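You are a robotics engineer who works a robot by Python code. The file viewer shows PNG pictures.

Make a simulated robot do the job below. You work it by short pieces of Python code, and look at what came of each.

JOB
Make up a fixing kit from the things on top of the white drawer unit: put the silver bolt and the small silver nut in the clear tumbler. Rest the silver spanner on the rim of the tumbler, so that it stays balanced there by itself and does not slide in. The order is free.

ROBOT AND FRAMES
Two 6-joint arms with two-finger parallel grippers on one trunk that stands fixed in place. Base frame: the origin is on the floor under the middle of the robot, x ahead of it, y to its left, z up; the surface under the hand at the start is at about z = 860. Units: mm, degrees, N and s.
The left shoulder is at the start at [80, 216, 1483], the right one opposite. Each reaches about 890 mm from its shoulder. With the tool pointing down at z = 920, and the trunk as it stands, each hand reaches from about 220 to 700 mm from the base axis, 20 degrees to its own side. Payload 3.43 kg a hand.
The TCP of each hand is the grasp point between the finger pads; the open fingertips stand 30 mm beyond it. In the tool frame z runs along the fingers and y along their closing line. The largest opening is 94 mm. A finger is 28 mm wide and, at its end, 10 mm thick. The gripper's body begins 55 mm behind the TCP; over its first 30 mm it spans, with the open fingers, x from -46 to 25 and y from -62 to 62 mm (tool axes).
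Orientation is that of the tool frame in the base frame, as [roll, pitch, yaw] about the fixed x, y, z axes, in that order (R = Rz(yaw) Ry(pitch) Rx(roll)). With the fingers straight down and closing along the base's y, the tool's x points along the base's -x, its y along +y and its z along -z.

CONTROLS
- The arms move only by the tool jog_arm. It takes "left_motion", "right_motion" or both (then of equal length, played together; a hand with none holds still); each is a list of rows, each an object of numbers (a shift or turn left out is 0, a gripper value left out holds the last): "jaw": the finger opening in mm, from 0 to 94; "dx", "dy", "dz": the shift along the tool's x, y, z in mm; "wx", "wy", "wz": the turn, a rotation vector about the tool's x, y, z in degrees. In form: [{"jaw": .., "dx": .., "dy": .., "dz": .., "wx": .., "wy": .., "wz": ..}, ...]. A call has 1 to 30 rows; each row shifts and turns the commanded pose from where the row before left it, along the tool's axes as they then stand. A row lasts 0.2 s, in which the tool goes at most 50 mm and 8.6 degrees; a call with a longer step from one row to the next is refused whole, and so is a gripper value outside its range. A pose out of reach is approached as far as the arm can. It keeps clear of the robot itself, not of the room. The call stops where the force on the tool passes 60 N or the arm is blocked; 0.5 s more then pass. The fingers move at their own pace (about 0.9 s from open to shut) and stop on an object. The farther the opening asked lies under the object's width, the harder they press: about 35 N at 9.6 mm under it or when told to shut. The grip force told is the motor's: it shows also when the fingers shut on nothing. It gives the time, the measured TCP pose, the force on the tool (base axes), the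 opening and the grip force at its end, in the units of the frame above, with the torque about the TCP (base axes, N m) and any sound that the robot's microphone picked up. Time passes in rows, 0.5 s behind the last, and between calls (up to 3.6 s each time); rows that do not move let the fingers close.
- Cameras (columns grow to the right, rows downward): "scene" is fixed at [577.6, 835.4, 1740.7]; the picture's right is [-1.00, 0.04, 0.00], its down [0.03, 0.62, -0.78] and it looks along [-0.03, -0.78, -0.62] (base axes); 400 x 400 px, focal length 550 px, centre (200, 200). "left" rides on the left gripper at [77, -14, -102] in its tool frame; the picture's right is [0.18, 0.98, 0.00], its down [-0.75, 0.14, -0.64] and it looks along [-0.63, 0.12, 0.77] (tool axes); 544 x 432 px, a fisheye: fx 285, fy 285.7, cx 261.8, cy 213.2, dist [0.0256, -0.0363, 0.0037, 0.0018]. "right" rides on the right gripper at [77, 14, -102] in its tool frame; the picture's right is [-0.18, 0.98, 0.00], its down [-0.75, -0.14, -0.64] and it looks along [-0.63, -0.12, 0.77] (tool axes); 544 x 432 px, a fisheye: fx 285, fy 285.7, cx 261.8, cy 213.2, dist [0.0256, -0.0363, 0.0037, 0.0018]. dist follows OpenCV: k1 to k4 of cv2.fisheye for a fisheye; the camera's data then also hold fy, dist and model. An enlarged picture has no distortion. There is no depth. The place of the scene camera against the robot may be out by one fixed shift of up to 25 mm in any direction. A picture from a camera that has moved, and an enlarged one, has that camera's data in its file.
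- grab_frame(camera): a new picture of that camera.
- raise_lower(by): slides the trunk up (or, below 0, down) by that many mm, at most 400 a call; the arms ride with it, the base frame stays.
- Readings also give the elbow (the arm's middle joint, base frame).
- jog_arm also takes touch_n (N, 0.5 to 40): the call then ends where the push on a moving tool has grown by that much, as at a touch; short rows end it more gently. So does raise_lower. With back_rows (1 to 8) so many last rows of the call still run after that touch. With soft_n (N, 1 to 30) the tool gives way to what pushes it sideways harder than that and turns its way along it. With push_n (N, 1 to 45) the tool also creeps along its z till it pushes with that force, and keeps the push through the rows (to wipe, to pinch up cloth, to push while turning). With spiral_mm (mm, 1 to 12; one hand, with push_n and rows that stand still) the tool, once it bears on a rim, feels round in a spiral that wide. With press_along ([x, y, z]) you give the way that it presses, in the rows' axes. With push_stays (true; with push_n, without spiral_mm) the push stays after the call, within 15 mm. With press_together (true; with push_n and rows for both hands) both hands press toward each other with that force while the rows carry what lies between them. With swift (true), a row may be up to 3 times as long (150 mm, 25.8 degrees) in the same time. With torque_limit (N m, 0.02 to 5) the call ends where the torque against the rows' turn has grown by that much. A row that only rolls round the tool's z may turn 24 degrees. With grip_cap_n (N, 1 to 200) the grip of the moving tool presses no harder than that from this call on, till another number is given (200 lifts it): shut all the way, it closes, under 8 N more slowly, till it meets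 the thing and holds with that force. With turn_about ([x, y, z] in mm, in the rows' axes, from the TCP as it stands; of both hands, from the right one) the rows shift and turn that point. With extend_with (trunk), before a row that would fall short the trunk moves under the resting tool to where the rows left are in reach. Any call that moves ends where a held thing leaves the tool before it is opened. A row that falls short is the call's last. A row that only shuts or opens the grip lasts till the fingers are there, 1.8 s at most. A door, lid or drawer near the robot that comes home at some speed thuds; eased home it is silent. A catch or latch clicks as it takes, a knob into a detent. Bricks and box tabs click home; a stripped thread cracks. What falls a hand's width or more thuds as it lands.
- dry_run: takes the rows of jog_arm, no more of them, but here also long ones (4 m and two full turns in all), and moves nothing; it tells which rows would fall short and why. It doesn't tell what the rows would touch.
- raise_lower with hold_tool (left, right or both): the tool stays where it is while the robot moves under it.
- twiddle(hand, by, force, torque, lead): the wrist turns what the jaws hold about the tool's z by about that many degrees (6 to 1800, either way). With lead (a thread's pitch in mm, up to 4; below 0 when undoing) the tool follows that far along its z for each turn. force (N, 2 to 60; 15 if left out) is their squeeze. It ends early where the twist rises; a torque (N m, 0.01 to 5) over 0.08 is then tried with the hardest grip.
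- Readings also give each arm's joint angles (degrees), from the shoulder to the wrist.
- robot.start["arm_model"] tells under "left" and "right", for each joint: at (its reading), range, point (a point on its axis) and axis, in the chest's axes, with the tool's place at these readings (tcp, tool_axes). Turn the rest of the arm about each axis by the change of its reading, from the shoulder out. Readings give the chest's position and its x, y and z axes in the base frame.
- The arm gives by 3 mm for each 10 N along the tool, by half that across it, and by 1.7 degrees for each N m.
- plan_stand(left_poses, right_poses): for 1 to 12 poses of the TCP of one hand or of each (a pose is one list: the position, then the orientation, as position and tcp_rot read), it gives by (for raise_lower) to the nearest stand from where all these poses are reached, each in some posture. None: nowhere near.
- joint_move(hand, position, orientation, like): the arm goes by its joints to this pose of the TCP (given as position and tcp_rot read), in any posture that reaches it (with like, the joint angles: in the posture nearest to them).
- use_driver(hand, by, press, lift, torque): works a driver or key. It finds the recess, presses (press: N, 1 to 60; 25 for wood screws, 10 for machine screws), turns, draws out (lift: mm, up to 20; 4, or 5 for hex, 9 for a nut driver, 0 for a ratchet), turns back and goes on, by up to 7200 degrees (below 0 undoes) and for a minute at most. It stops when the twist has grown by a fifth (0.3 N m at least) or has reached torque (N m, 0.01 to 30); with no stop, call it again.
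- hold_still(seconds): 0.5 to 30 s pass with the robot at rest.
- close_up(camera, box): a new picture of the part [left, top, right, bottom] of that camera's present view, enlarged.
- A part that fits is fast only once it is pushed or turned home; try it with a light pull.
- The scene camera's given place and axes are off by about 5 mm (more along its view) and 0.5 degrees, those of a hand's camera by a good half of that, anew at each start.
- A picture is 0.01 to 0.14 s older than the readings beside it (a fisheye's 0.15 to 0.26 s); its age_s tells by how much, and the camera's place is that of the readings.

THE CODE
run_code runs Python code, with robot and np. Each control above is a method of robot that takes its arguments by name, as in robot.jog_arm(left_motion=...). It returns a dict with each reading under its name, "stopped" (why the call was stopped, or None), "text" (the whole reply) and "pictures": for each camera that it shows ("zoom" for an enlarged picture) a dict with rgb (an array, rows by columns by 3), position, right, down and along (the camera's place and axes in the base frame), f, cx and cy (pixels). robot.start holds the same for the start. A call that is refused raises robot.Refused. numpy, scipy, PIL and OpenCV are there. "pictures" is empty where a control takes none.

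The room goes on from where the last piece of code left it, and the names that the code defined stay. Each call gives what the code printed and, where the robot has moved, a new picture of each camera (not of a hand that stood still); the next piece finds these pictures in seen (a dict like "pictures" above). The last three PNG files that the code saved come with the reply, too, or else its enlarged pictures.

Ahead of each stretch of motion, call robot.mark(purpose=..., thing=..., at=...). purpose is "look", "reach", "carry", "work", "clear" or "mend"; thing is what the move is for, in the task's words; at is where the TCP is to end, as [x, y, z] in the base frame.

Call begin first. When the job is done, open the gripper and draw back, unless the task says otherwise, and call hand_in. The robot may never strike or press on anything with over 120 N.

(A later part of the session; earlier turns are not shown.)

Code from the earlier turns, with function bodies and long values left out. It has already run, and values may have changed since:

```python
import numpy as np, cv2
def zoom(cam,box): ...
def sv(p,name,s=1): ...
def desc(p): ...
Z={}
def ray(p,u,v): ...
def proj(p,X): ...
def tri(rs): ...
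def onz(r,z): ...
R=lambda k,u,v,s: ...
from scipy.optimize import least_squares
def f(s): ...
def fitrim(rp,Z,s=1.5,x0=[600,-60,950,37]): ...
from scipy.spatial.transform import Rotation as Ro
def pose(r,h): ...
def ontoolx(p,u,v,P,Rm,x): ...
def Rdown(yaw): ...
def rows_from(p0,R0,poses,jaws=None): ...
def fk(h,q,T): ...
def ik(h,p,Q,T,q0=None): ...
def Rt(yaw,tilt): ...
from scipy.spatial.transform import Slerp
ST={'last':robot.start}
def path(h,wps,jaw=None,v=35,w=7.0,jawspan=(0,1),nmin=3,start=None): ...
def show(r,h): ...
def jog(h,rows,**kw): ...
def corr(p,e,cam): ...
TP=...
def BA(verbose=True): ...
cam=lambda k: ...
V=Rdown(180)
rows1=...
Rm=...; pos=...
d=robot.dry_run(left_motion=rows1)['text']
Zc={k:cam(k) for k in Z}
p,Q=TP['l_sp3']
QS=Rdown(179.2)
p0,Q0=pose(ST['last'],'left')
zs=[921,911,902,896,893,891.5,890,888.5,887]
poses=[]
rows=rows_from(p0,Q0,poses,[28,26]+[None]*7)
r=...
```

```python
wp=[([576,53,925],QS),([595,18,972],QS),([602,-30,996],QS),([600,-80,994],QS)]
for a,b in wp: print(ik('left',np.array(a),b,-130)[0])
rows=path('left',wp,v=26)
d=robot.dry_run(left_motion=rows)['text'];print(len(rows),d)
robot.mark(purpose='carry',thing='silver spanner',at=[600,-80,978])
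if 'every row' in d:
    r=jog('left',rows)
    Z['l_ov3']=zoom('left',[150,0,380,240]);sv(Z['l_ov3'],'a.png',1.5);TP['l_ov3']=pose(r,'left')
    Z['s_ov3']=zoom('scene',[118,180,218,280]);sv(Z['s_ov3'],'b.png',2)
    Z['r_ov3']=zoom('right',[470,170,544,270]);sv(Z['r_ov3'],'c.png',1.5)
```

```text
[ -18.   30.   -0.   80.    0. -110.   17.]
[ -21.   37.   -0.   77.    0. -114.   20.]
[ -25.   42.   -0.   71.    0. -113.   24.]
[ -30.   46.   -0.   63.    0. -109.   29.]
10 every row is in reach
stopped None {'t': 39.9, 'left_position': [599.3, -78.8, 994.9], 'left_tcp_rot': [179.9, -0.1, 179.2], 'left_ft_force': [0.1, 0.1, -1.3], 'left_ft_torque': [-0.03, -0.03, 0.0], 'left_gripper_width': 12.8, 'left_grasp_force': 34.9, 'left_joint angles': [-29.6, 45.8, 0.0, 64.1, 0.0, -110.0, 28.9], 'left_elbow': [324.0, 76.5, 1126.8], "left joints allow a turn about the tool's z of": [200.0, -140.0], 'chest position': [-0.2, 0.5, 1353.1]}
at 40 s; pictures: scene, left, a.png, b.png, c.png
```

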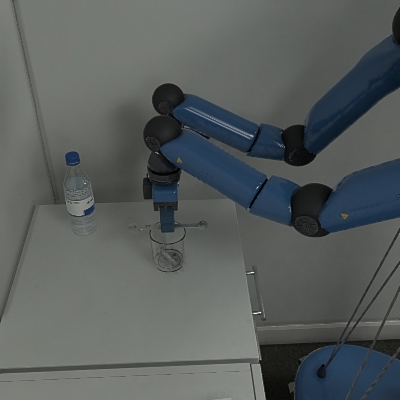

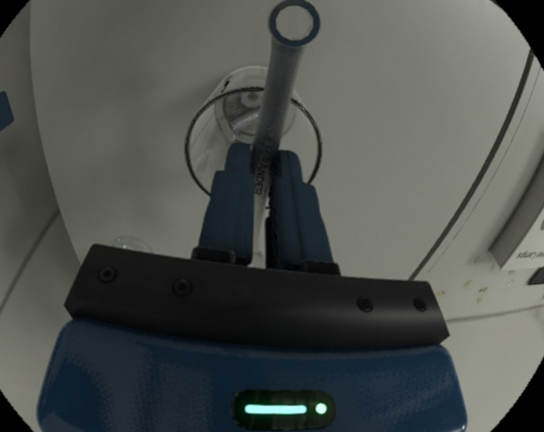

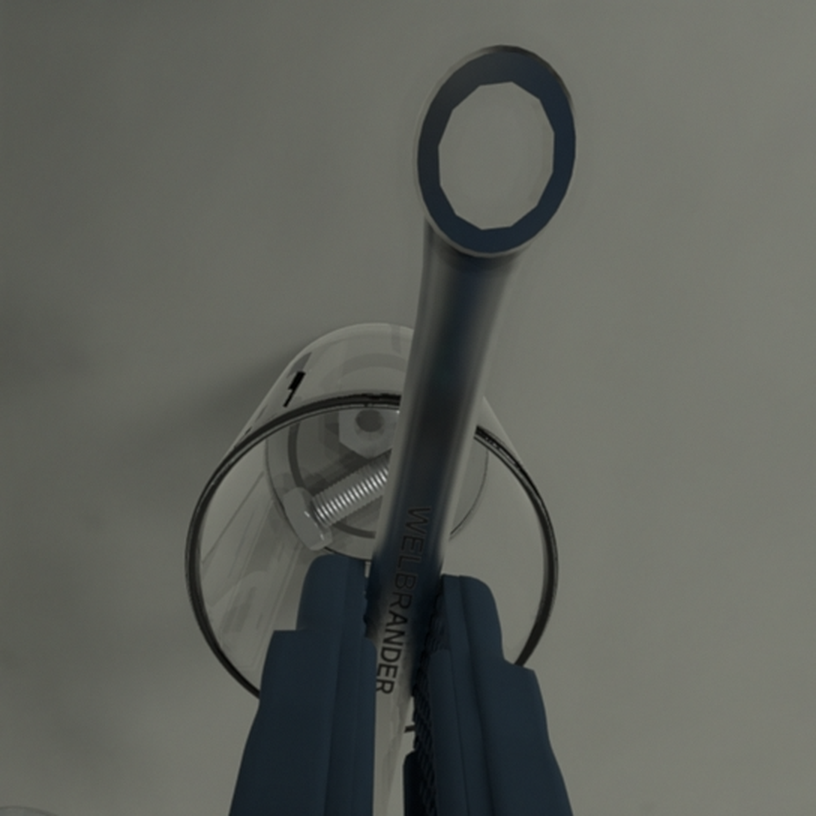

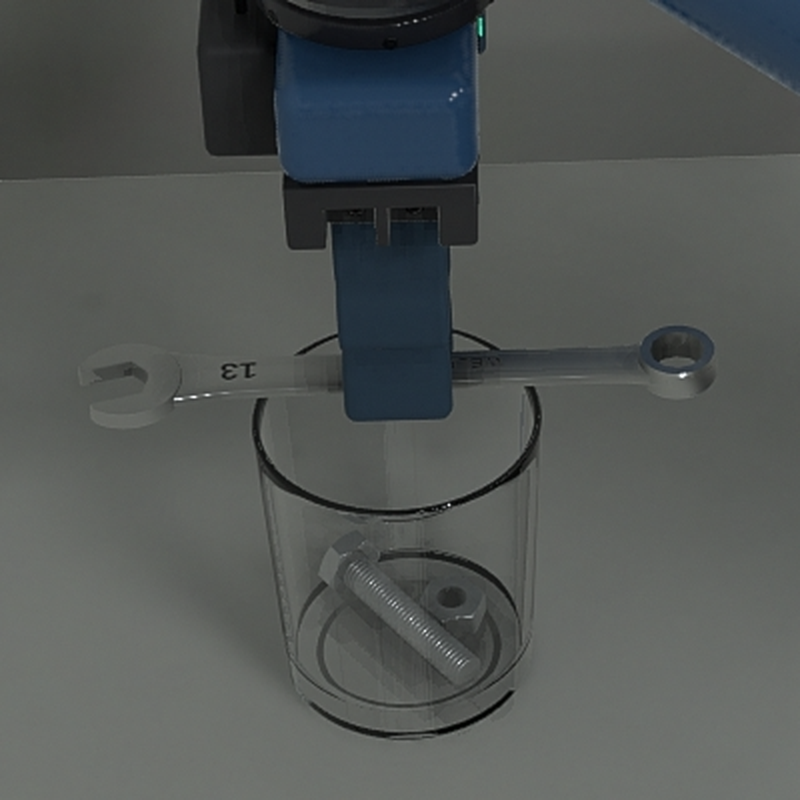

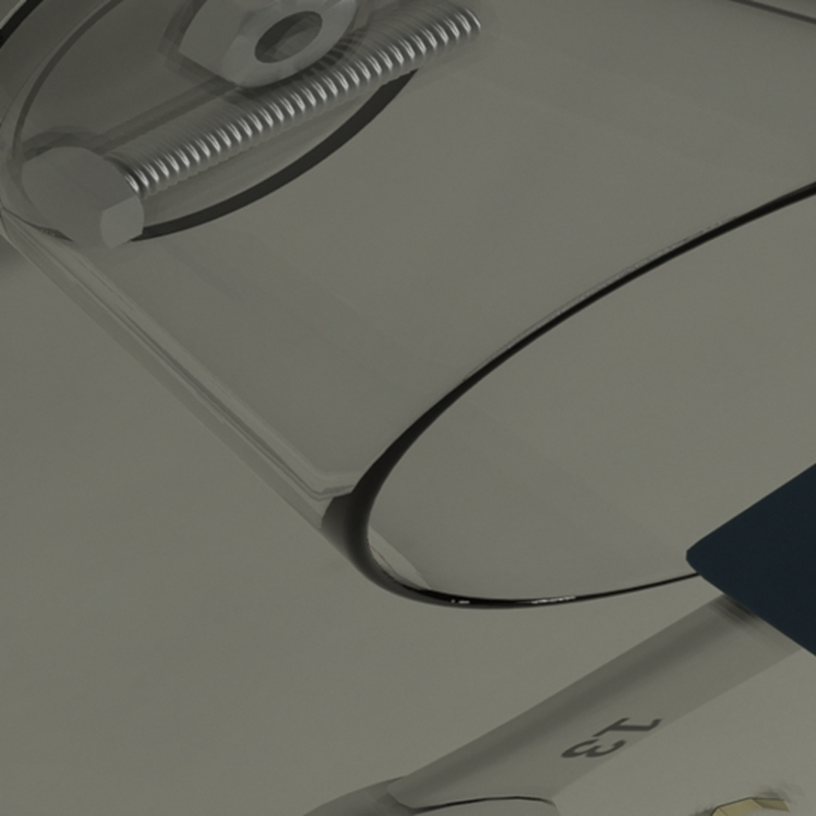

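```python
Zc={k:cam(k) for k in Z};p,Q=TP['l_ov3']
pp=[(370,400),(300,412),(235,452),(198,520),(192,570),(207,635),(250,690),(490,438),(535,490),(552,560),(543,620),(525,655)]
for ZZ in (Z,Zc):
    pts=np.array([onz(ray(ZZ['l_ov3'],u/1.5,v/1.5),949)[:2] for u,v in pp])
    s=least_squares(lambda x:np.hypot(*(pts-x[:2]).T)-x[2],[600,-80,38]);print(s.x.round(1),'rel',(s.x[:2]-p[:2]).round(1),[ontoolx(ZZ['l_ov3'],u/1.5,v/1.5,p,Q,14) for u,v in [(367,560),(443,575)]])
off=np.array([0,-2.0])
zs=[-4,-8,-11]+list(np.arange(-12,-23,-1.0))
poses=[(np.r_[p[:2]+off*min(1,(i+1)/2),p[2]+z_],Q) for i,z_ in enumerate(zs)]
r=jog('left',rows_from(p,Q,poses),touch_n=1.6);print([l for l in r['text'].split('\n') if 'touch' in l])
Z['l_ov4']=zoom('left',[150,0,380,240]);sv(Z['l_ov4'],'a.png',1.5)
Z['s_ov4']=zoom('scene',[118,180,218,280]);sv(Z['s_ov4'],'b.png',2)
Z['r_ov4']=zoom('right',[470,170,544,270]);sv(Z['r_ov4'],'c.png',1.5)
```

```text
[600.6 -84.3  40.2] rel [ 1.3 -5.5] [array([14. , -8.7, 28.9]), array([14. ,  6.2, 28.2])]
[599.3 -82.3  38.9] rel [-0.  -3.5] [array([14. , -6.4, 31.2]), array([14. ,  8.2, 30.1])]
t: 42.0
left_position: [599.9, -81.9, 979.5]
left_tcp_rot: [179.9, 0.0, 179.2]
left_ft_force: [-0.1, 0.0, 0.7]
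left_ft_torque: [0.01, -0.01, -0.01]
left_gripper_width: 12.8
left_grasp_force: 35.5
left_joint angles: [-29.7, 45.5, 0.0, 62.2, 0.0, -107.6, 29.0]
left_elbow: [328.5, 74.2, 1126.9]
right_position: [589.7, -298.2, 954.1]
right_tcp_rot: [179.9, 0.3, -167.9]
right_ft_force: [1.2, 0.2, -0.3]
right_ft_torque: [0.01, 0.02, 0.01]
right_gripper_width: 17.1
right_grasp_force: 0.0
right_joint angles: [9.3, 29.8, 0.0, 85.4, 0.3, -115.0, -21.3]
right_elbow: [290.4, -248.6, 1056.6]
left joints allow a turn about the tool's z of: [200.0, -140.0]
trunk travel left (down, up): [-685.0, 155.0]
chest position: [-0.2, 0.6, 1353.1]
chest axes: [[1.0, 0.0, -0.0003], [0.0, 1.0, 0.0001], [0.0003, -0.0001, 1.0]]
stopped in row 8 (left hand): the force on the tool changed by as much as was asked; the commanded pose now lies on the row's line, as far along as the tool got
[]
at 42 s; pictures: scene, left, a.png, b.png, c.png
```

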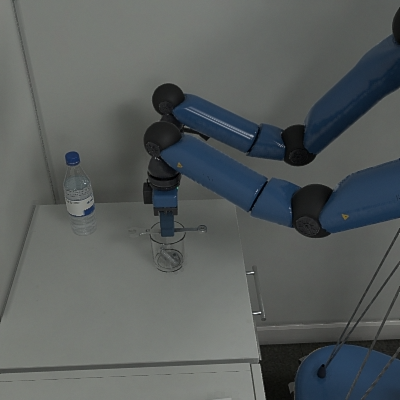

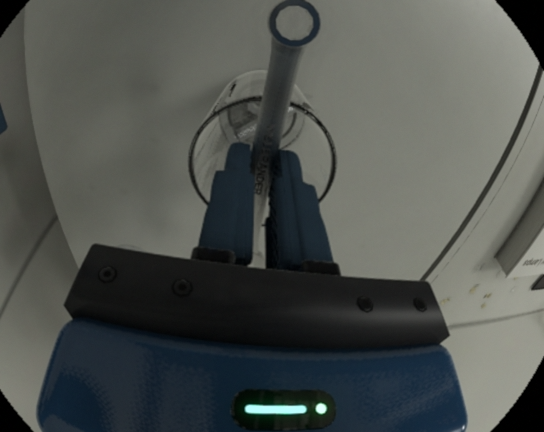

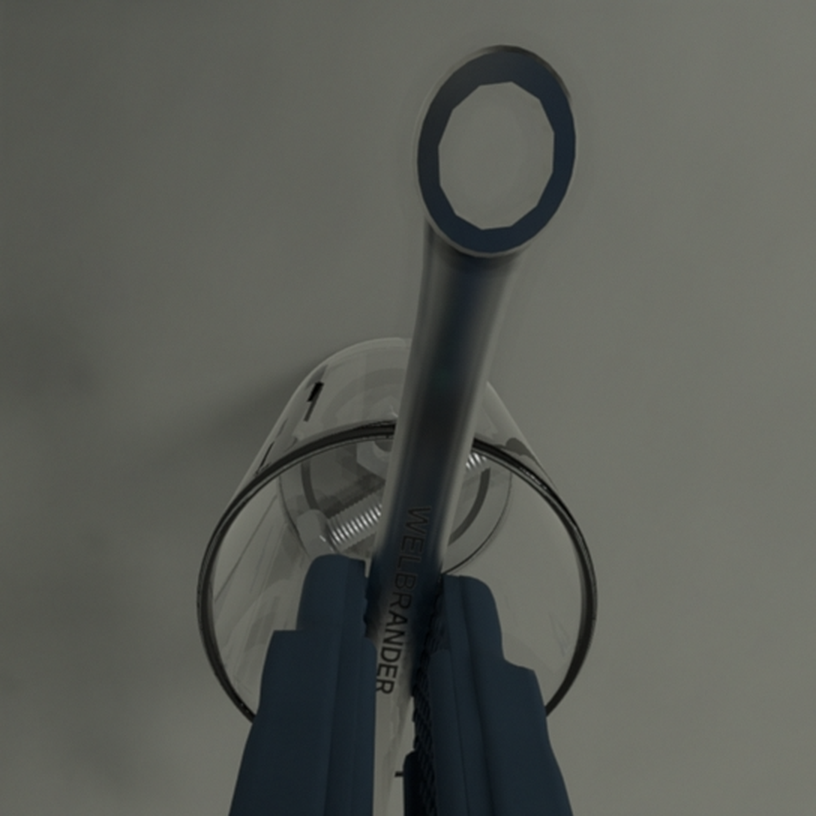

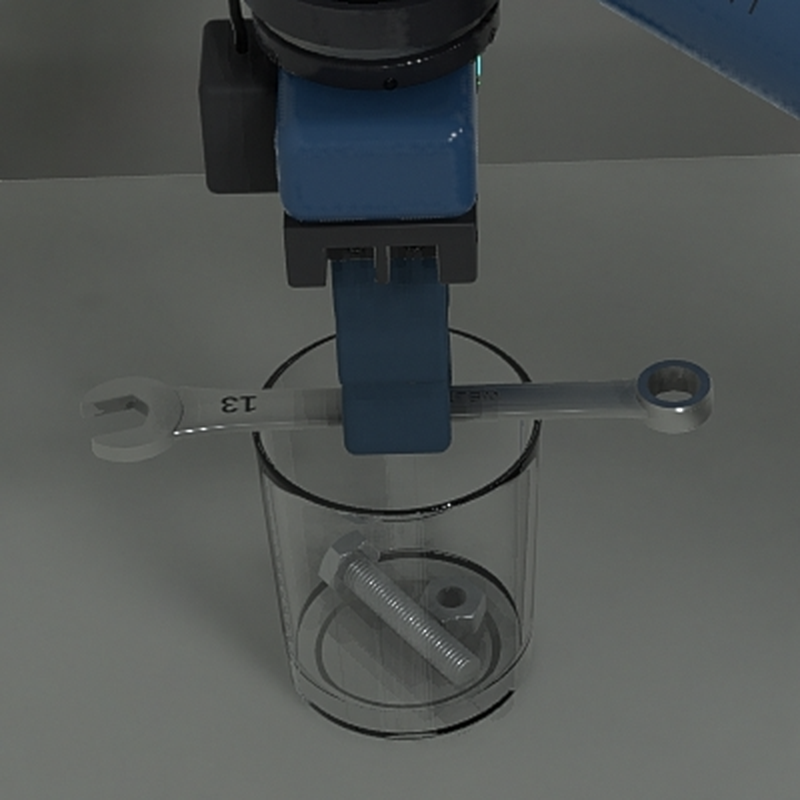

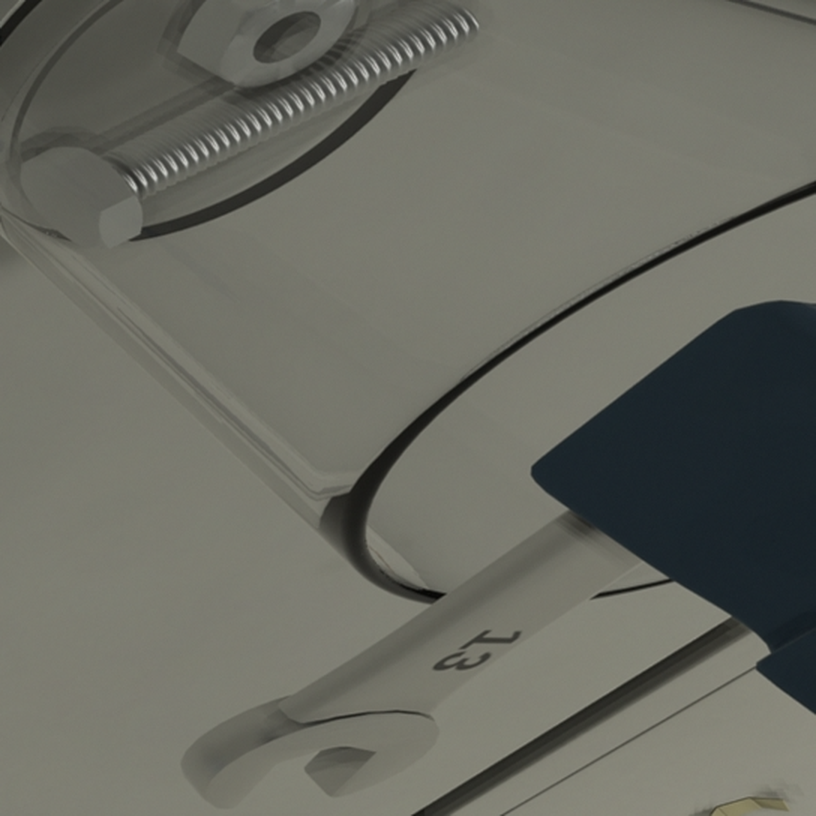

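```python
robot.mark(purpose='clear',thing='silver spanner',at=[640,120,1040])
r=jog('left',[{'jaw':18},{'jaw':26},{'jaw':32}]);print([l for l in r['text'].split('\n') if 'sound' in l or 'heard' in l])
Z['l_ov5']=zoom('left',[150,0,380,240]);sv(Z['l_ov5'],'a.png',1.5)
Z['s_ov5']=zoom('scene',[118,180,218,280]);sv(Z['s_ov5'],'b.png',2)
```

```text
stopped None {'t': 43.4, 'left_position': [599.8, -82.2, 979.5], 'left_tcp_rot': [179.9, -0.1, 179.2], 'left_ft_force': [0.5, 0.1, -0.6], 'left_mean force': [0.02, 0.0, 0.22], 'left_ft_torque': [-0.01, -0.01, 0.03], 'left_gripper_width': 31.6, 'left_grasp_force': 0.1, 'left_joint angles': [-29.8, 45.5, 0.0, 62.1, 0.0, -107.6, 29.0], 'left_elbow': [328.0, 74.5, 1125.2], "left joints allow a turn about the tool's z of": [200.0, -140.0], 'chest position': [-0.2, 0.6, 1353.1]}
[]
at 43 s; pictures: scene, left, a.png, b.png
```

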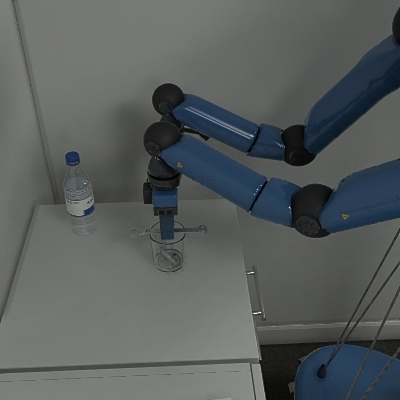

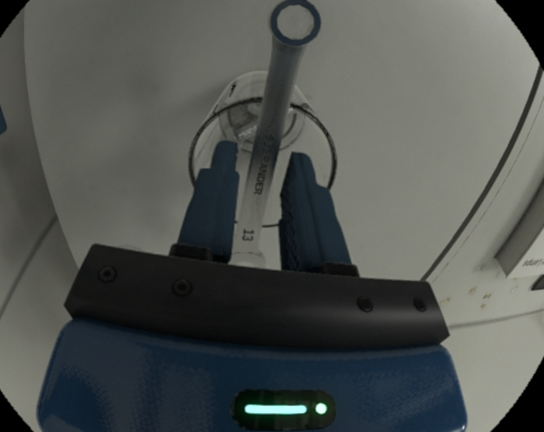

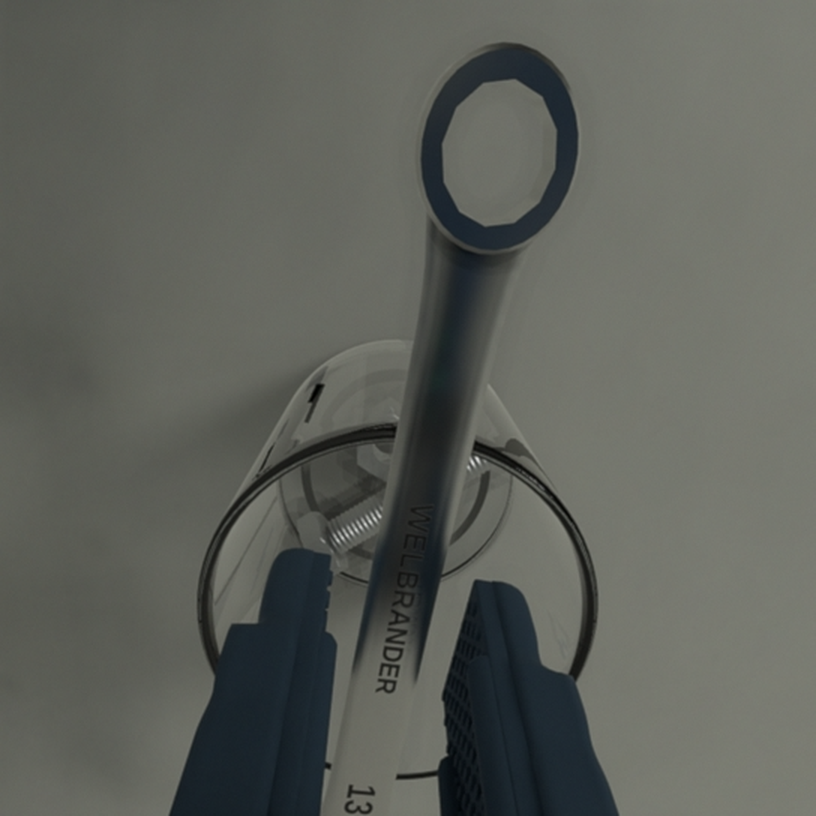

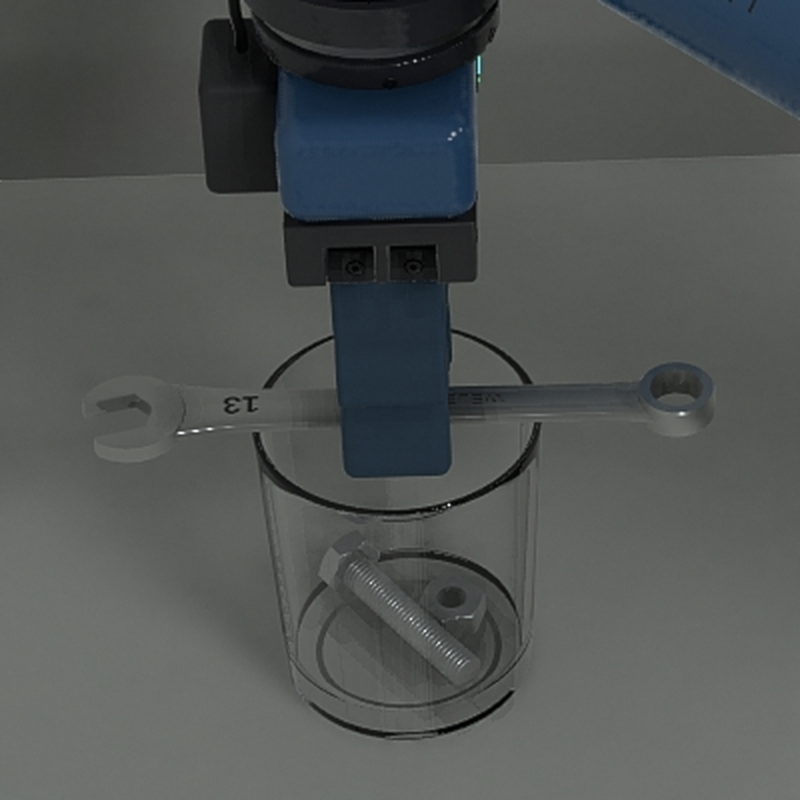

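```python
p,Q=pose(ST['last'],'left')
wp=[(p+[0,0,22],Q),(p+[4,4,42],Q),([640,-10,1032],V),([683,170,1036],V)]
rows=path('left',wp,v=32,jaw=94,jawspan=(0.35,1.0))
for rw in rows:
    if rw['jaw']<33: rw.pop('jaw')
n=len(rows);rr=[{'jaw':float(17+(94-17)*min(1,(i+1)/(n-2)))} for i in range(n)]
d=robot.dry_run(left_motion=rows)['text'];print(n,d)
robot.mark(purpose='clear',thing='silver spanner',at=[683,170,1036])
if 'every row' in d:
    r=robot.jog_arm(left_motion=rows,right_motion=rr);ST['last']=r;show(r,'left');show(r,'right')
    Z['s_e1']=zoom('scene',[118,180,218,280])
    r2=robot.hold_still(seconds=3)
    Z['s_e2']=zoom('scene',[118,180,218,280]);sv(Z['s_e2'],'b.png',2)
    Z['l_e']=zoom('left',[0,0,130,130]);sv(Z['l_e'],'a.png',1.5)
```

```text
12 every row is in reach
stopped None {'t': 46.2, 'left_position': [681.6, 171.0, 1038.4], 'left_tcp_rot': [-179.6, 0.1, -180.0], 'left_ft_force': [-0.2, -0.1, 0.0], 'left_ft_torque': [0.01, 0.0, 0.0], 'left_gripper_width': 94.0, 'left_grasp_force': 0.1, 'left_joint angles': [-4.2, 49.3, 0.0, 65.2, 0.3, -114.4, 4.2], 'left_elbow': [377.5, 196.2, 1145.4], "left joints allow a turn about the tool's z of": [170.0, -160.0], 'chest position': [-0.2, 0.5, 1353.1]}
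stopped None {'t': 46.2, 'right_position': [590.0, -298.5, 953.7], 'right_tcp_rot': [179.8, 0.2, -167.9], 'right_ft_force': [-0.8, 0.2, 0.4], 'right_ft_torque': [-0.06, -0.01, 0.01], 'right_gripper_width': 94.0, 'right_grasp_force': 0.1, 'right_joint angles': [9.3, 30.0, 0.0, 85.1, 0.4, -115.0, -21.2], 'right_elbow': [288.7, -251.9, 1057.1], "right joints allow a turn about the tool's z of": [190.0, -150.0], 'chest position': [-0.2, 0.5, 1353.1]}
at 49 s; pictures: scene, right, left, b.png, a.png
```

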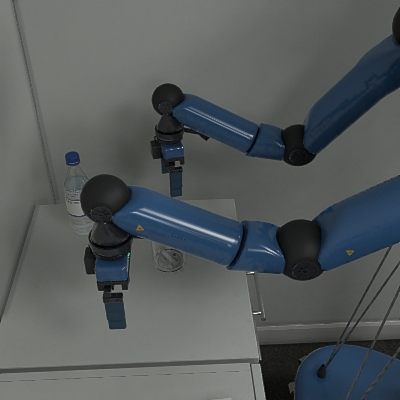

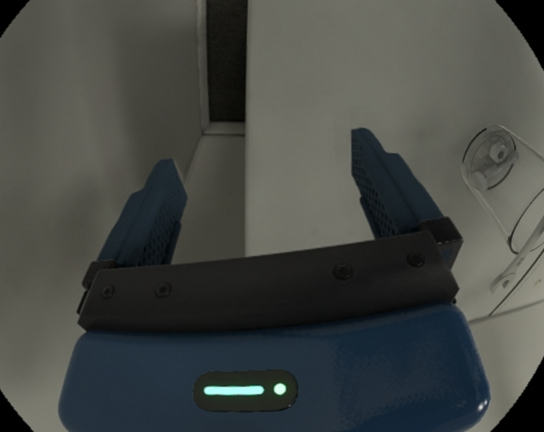

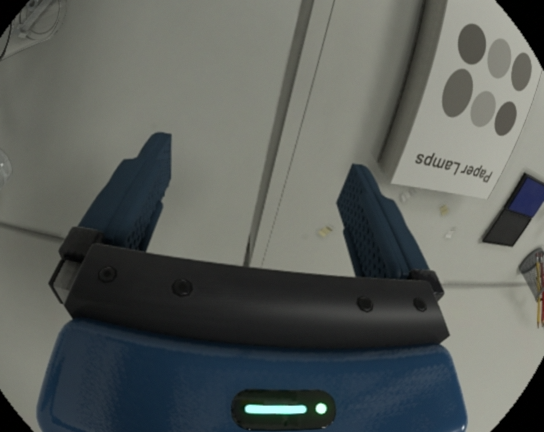

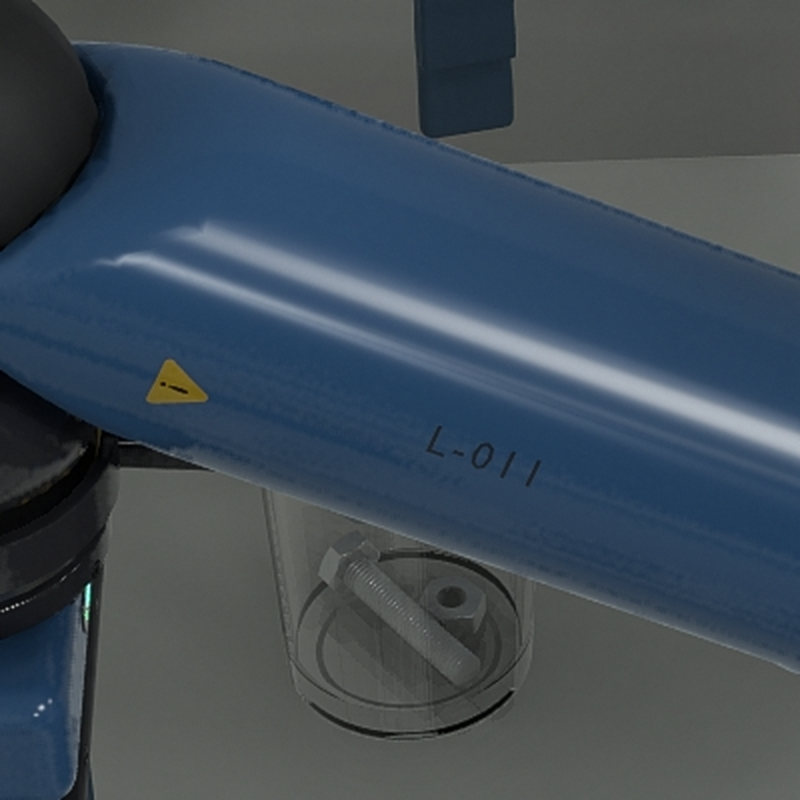

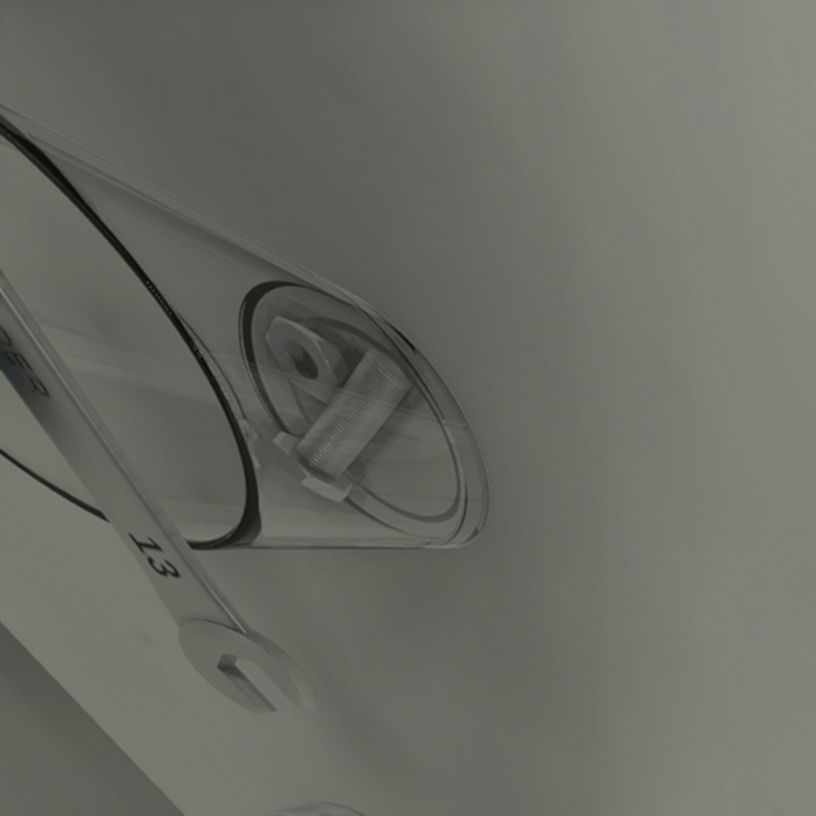

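```python
Z['r_e']=zoom('right',[470,170,544,270]);sv(Z['r_e'],'a.png',1.5)
Z['r_e2']=zoom('right',[440,110,544,310]);sv(Z['r_e2'],'b.png',1.5)
```

```text
at 49 s; pictures: a.png, b.png
```

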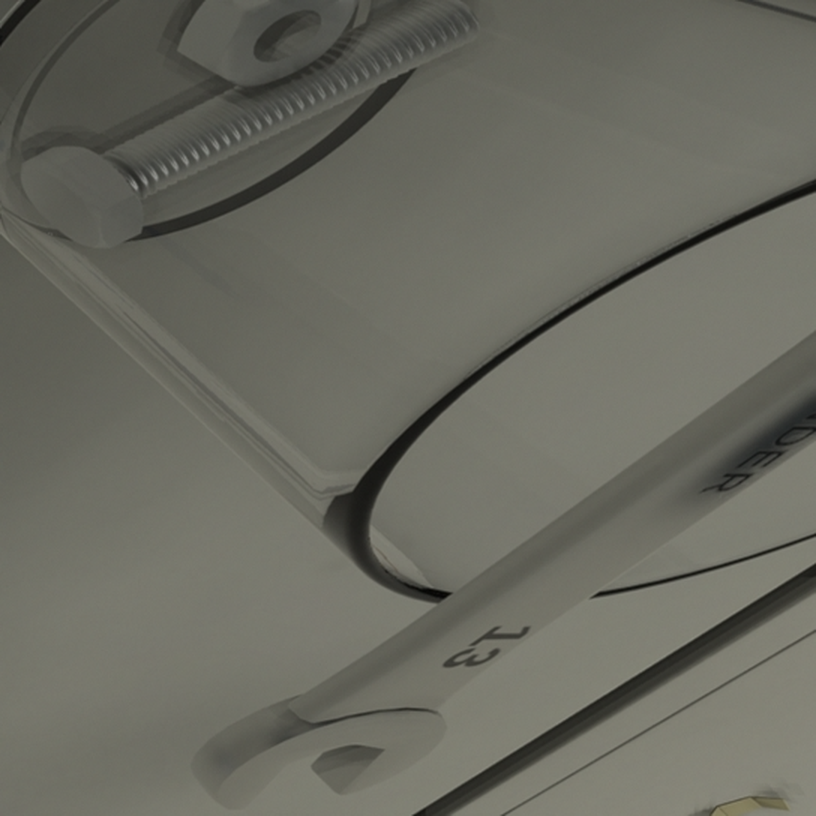

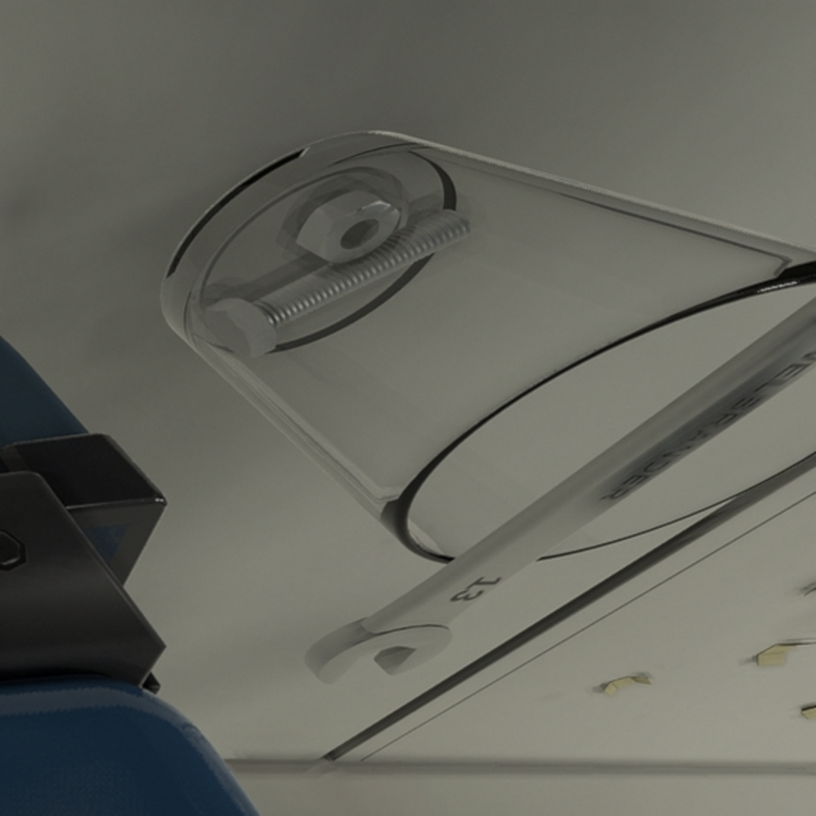

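```python
robot.hold_still(seconds=4)
Z['r_e3']=zoom('right',[470,170,544,270])
a=cv2.cvtColor(Z['r_e']['rgb'],cv2.COLOR_RGB2GRAY).astype(np.float32);b=cv2.cvtColor(Z['r_e3']['rgb'],cv2.COLOR_RGB2GRAY).astype(np.float32)
m=cv2.matchTemplate(b,a[405:455,288:360],cv2.TM_CCOEFF_NORMED);print('shift px',np.array(cv2.minMaxLoc(m)[3])-[288,405],m.max())
```

```text
shift px [0 0] 0.9972267
at 53 s; pictures: scene, 116_zoom.png
```

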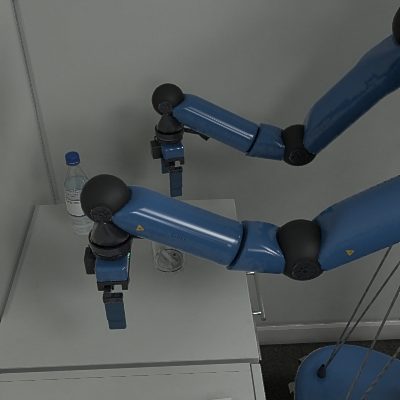

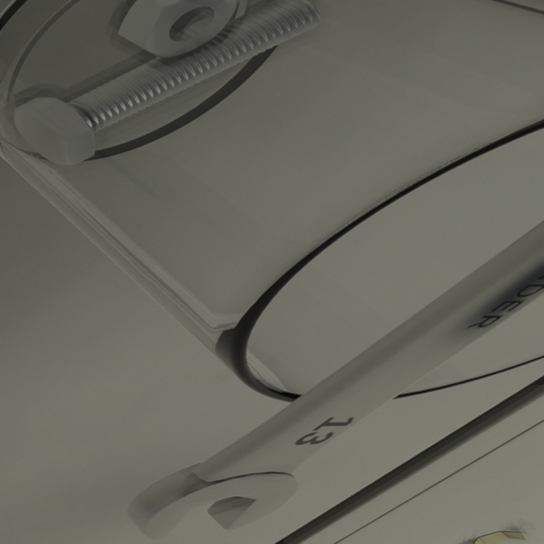

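Request:
hand_in()

```text
Handed in.
```

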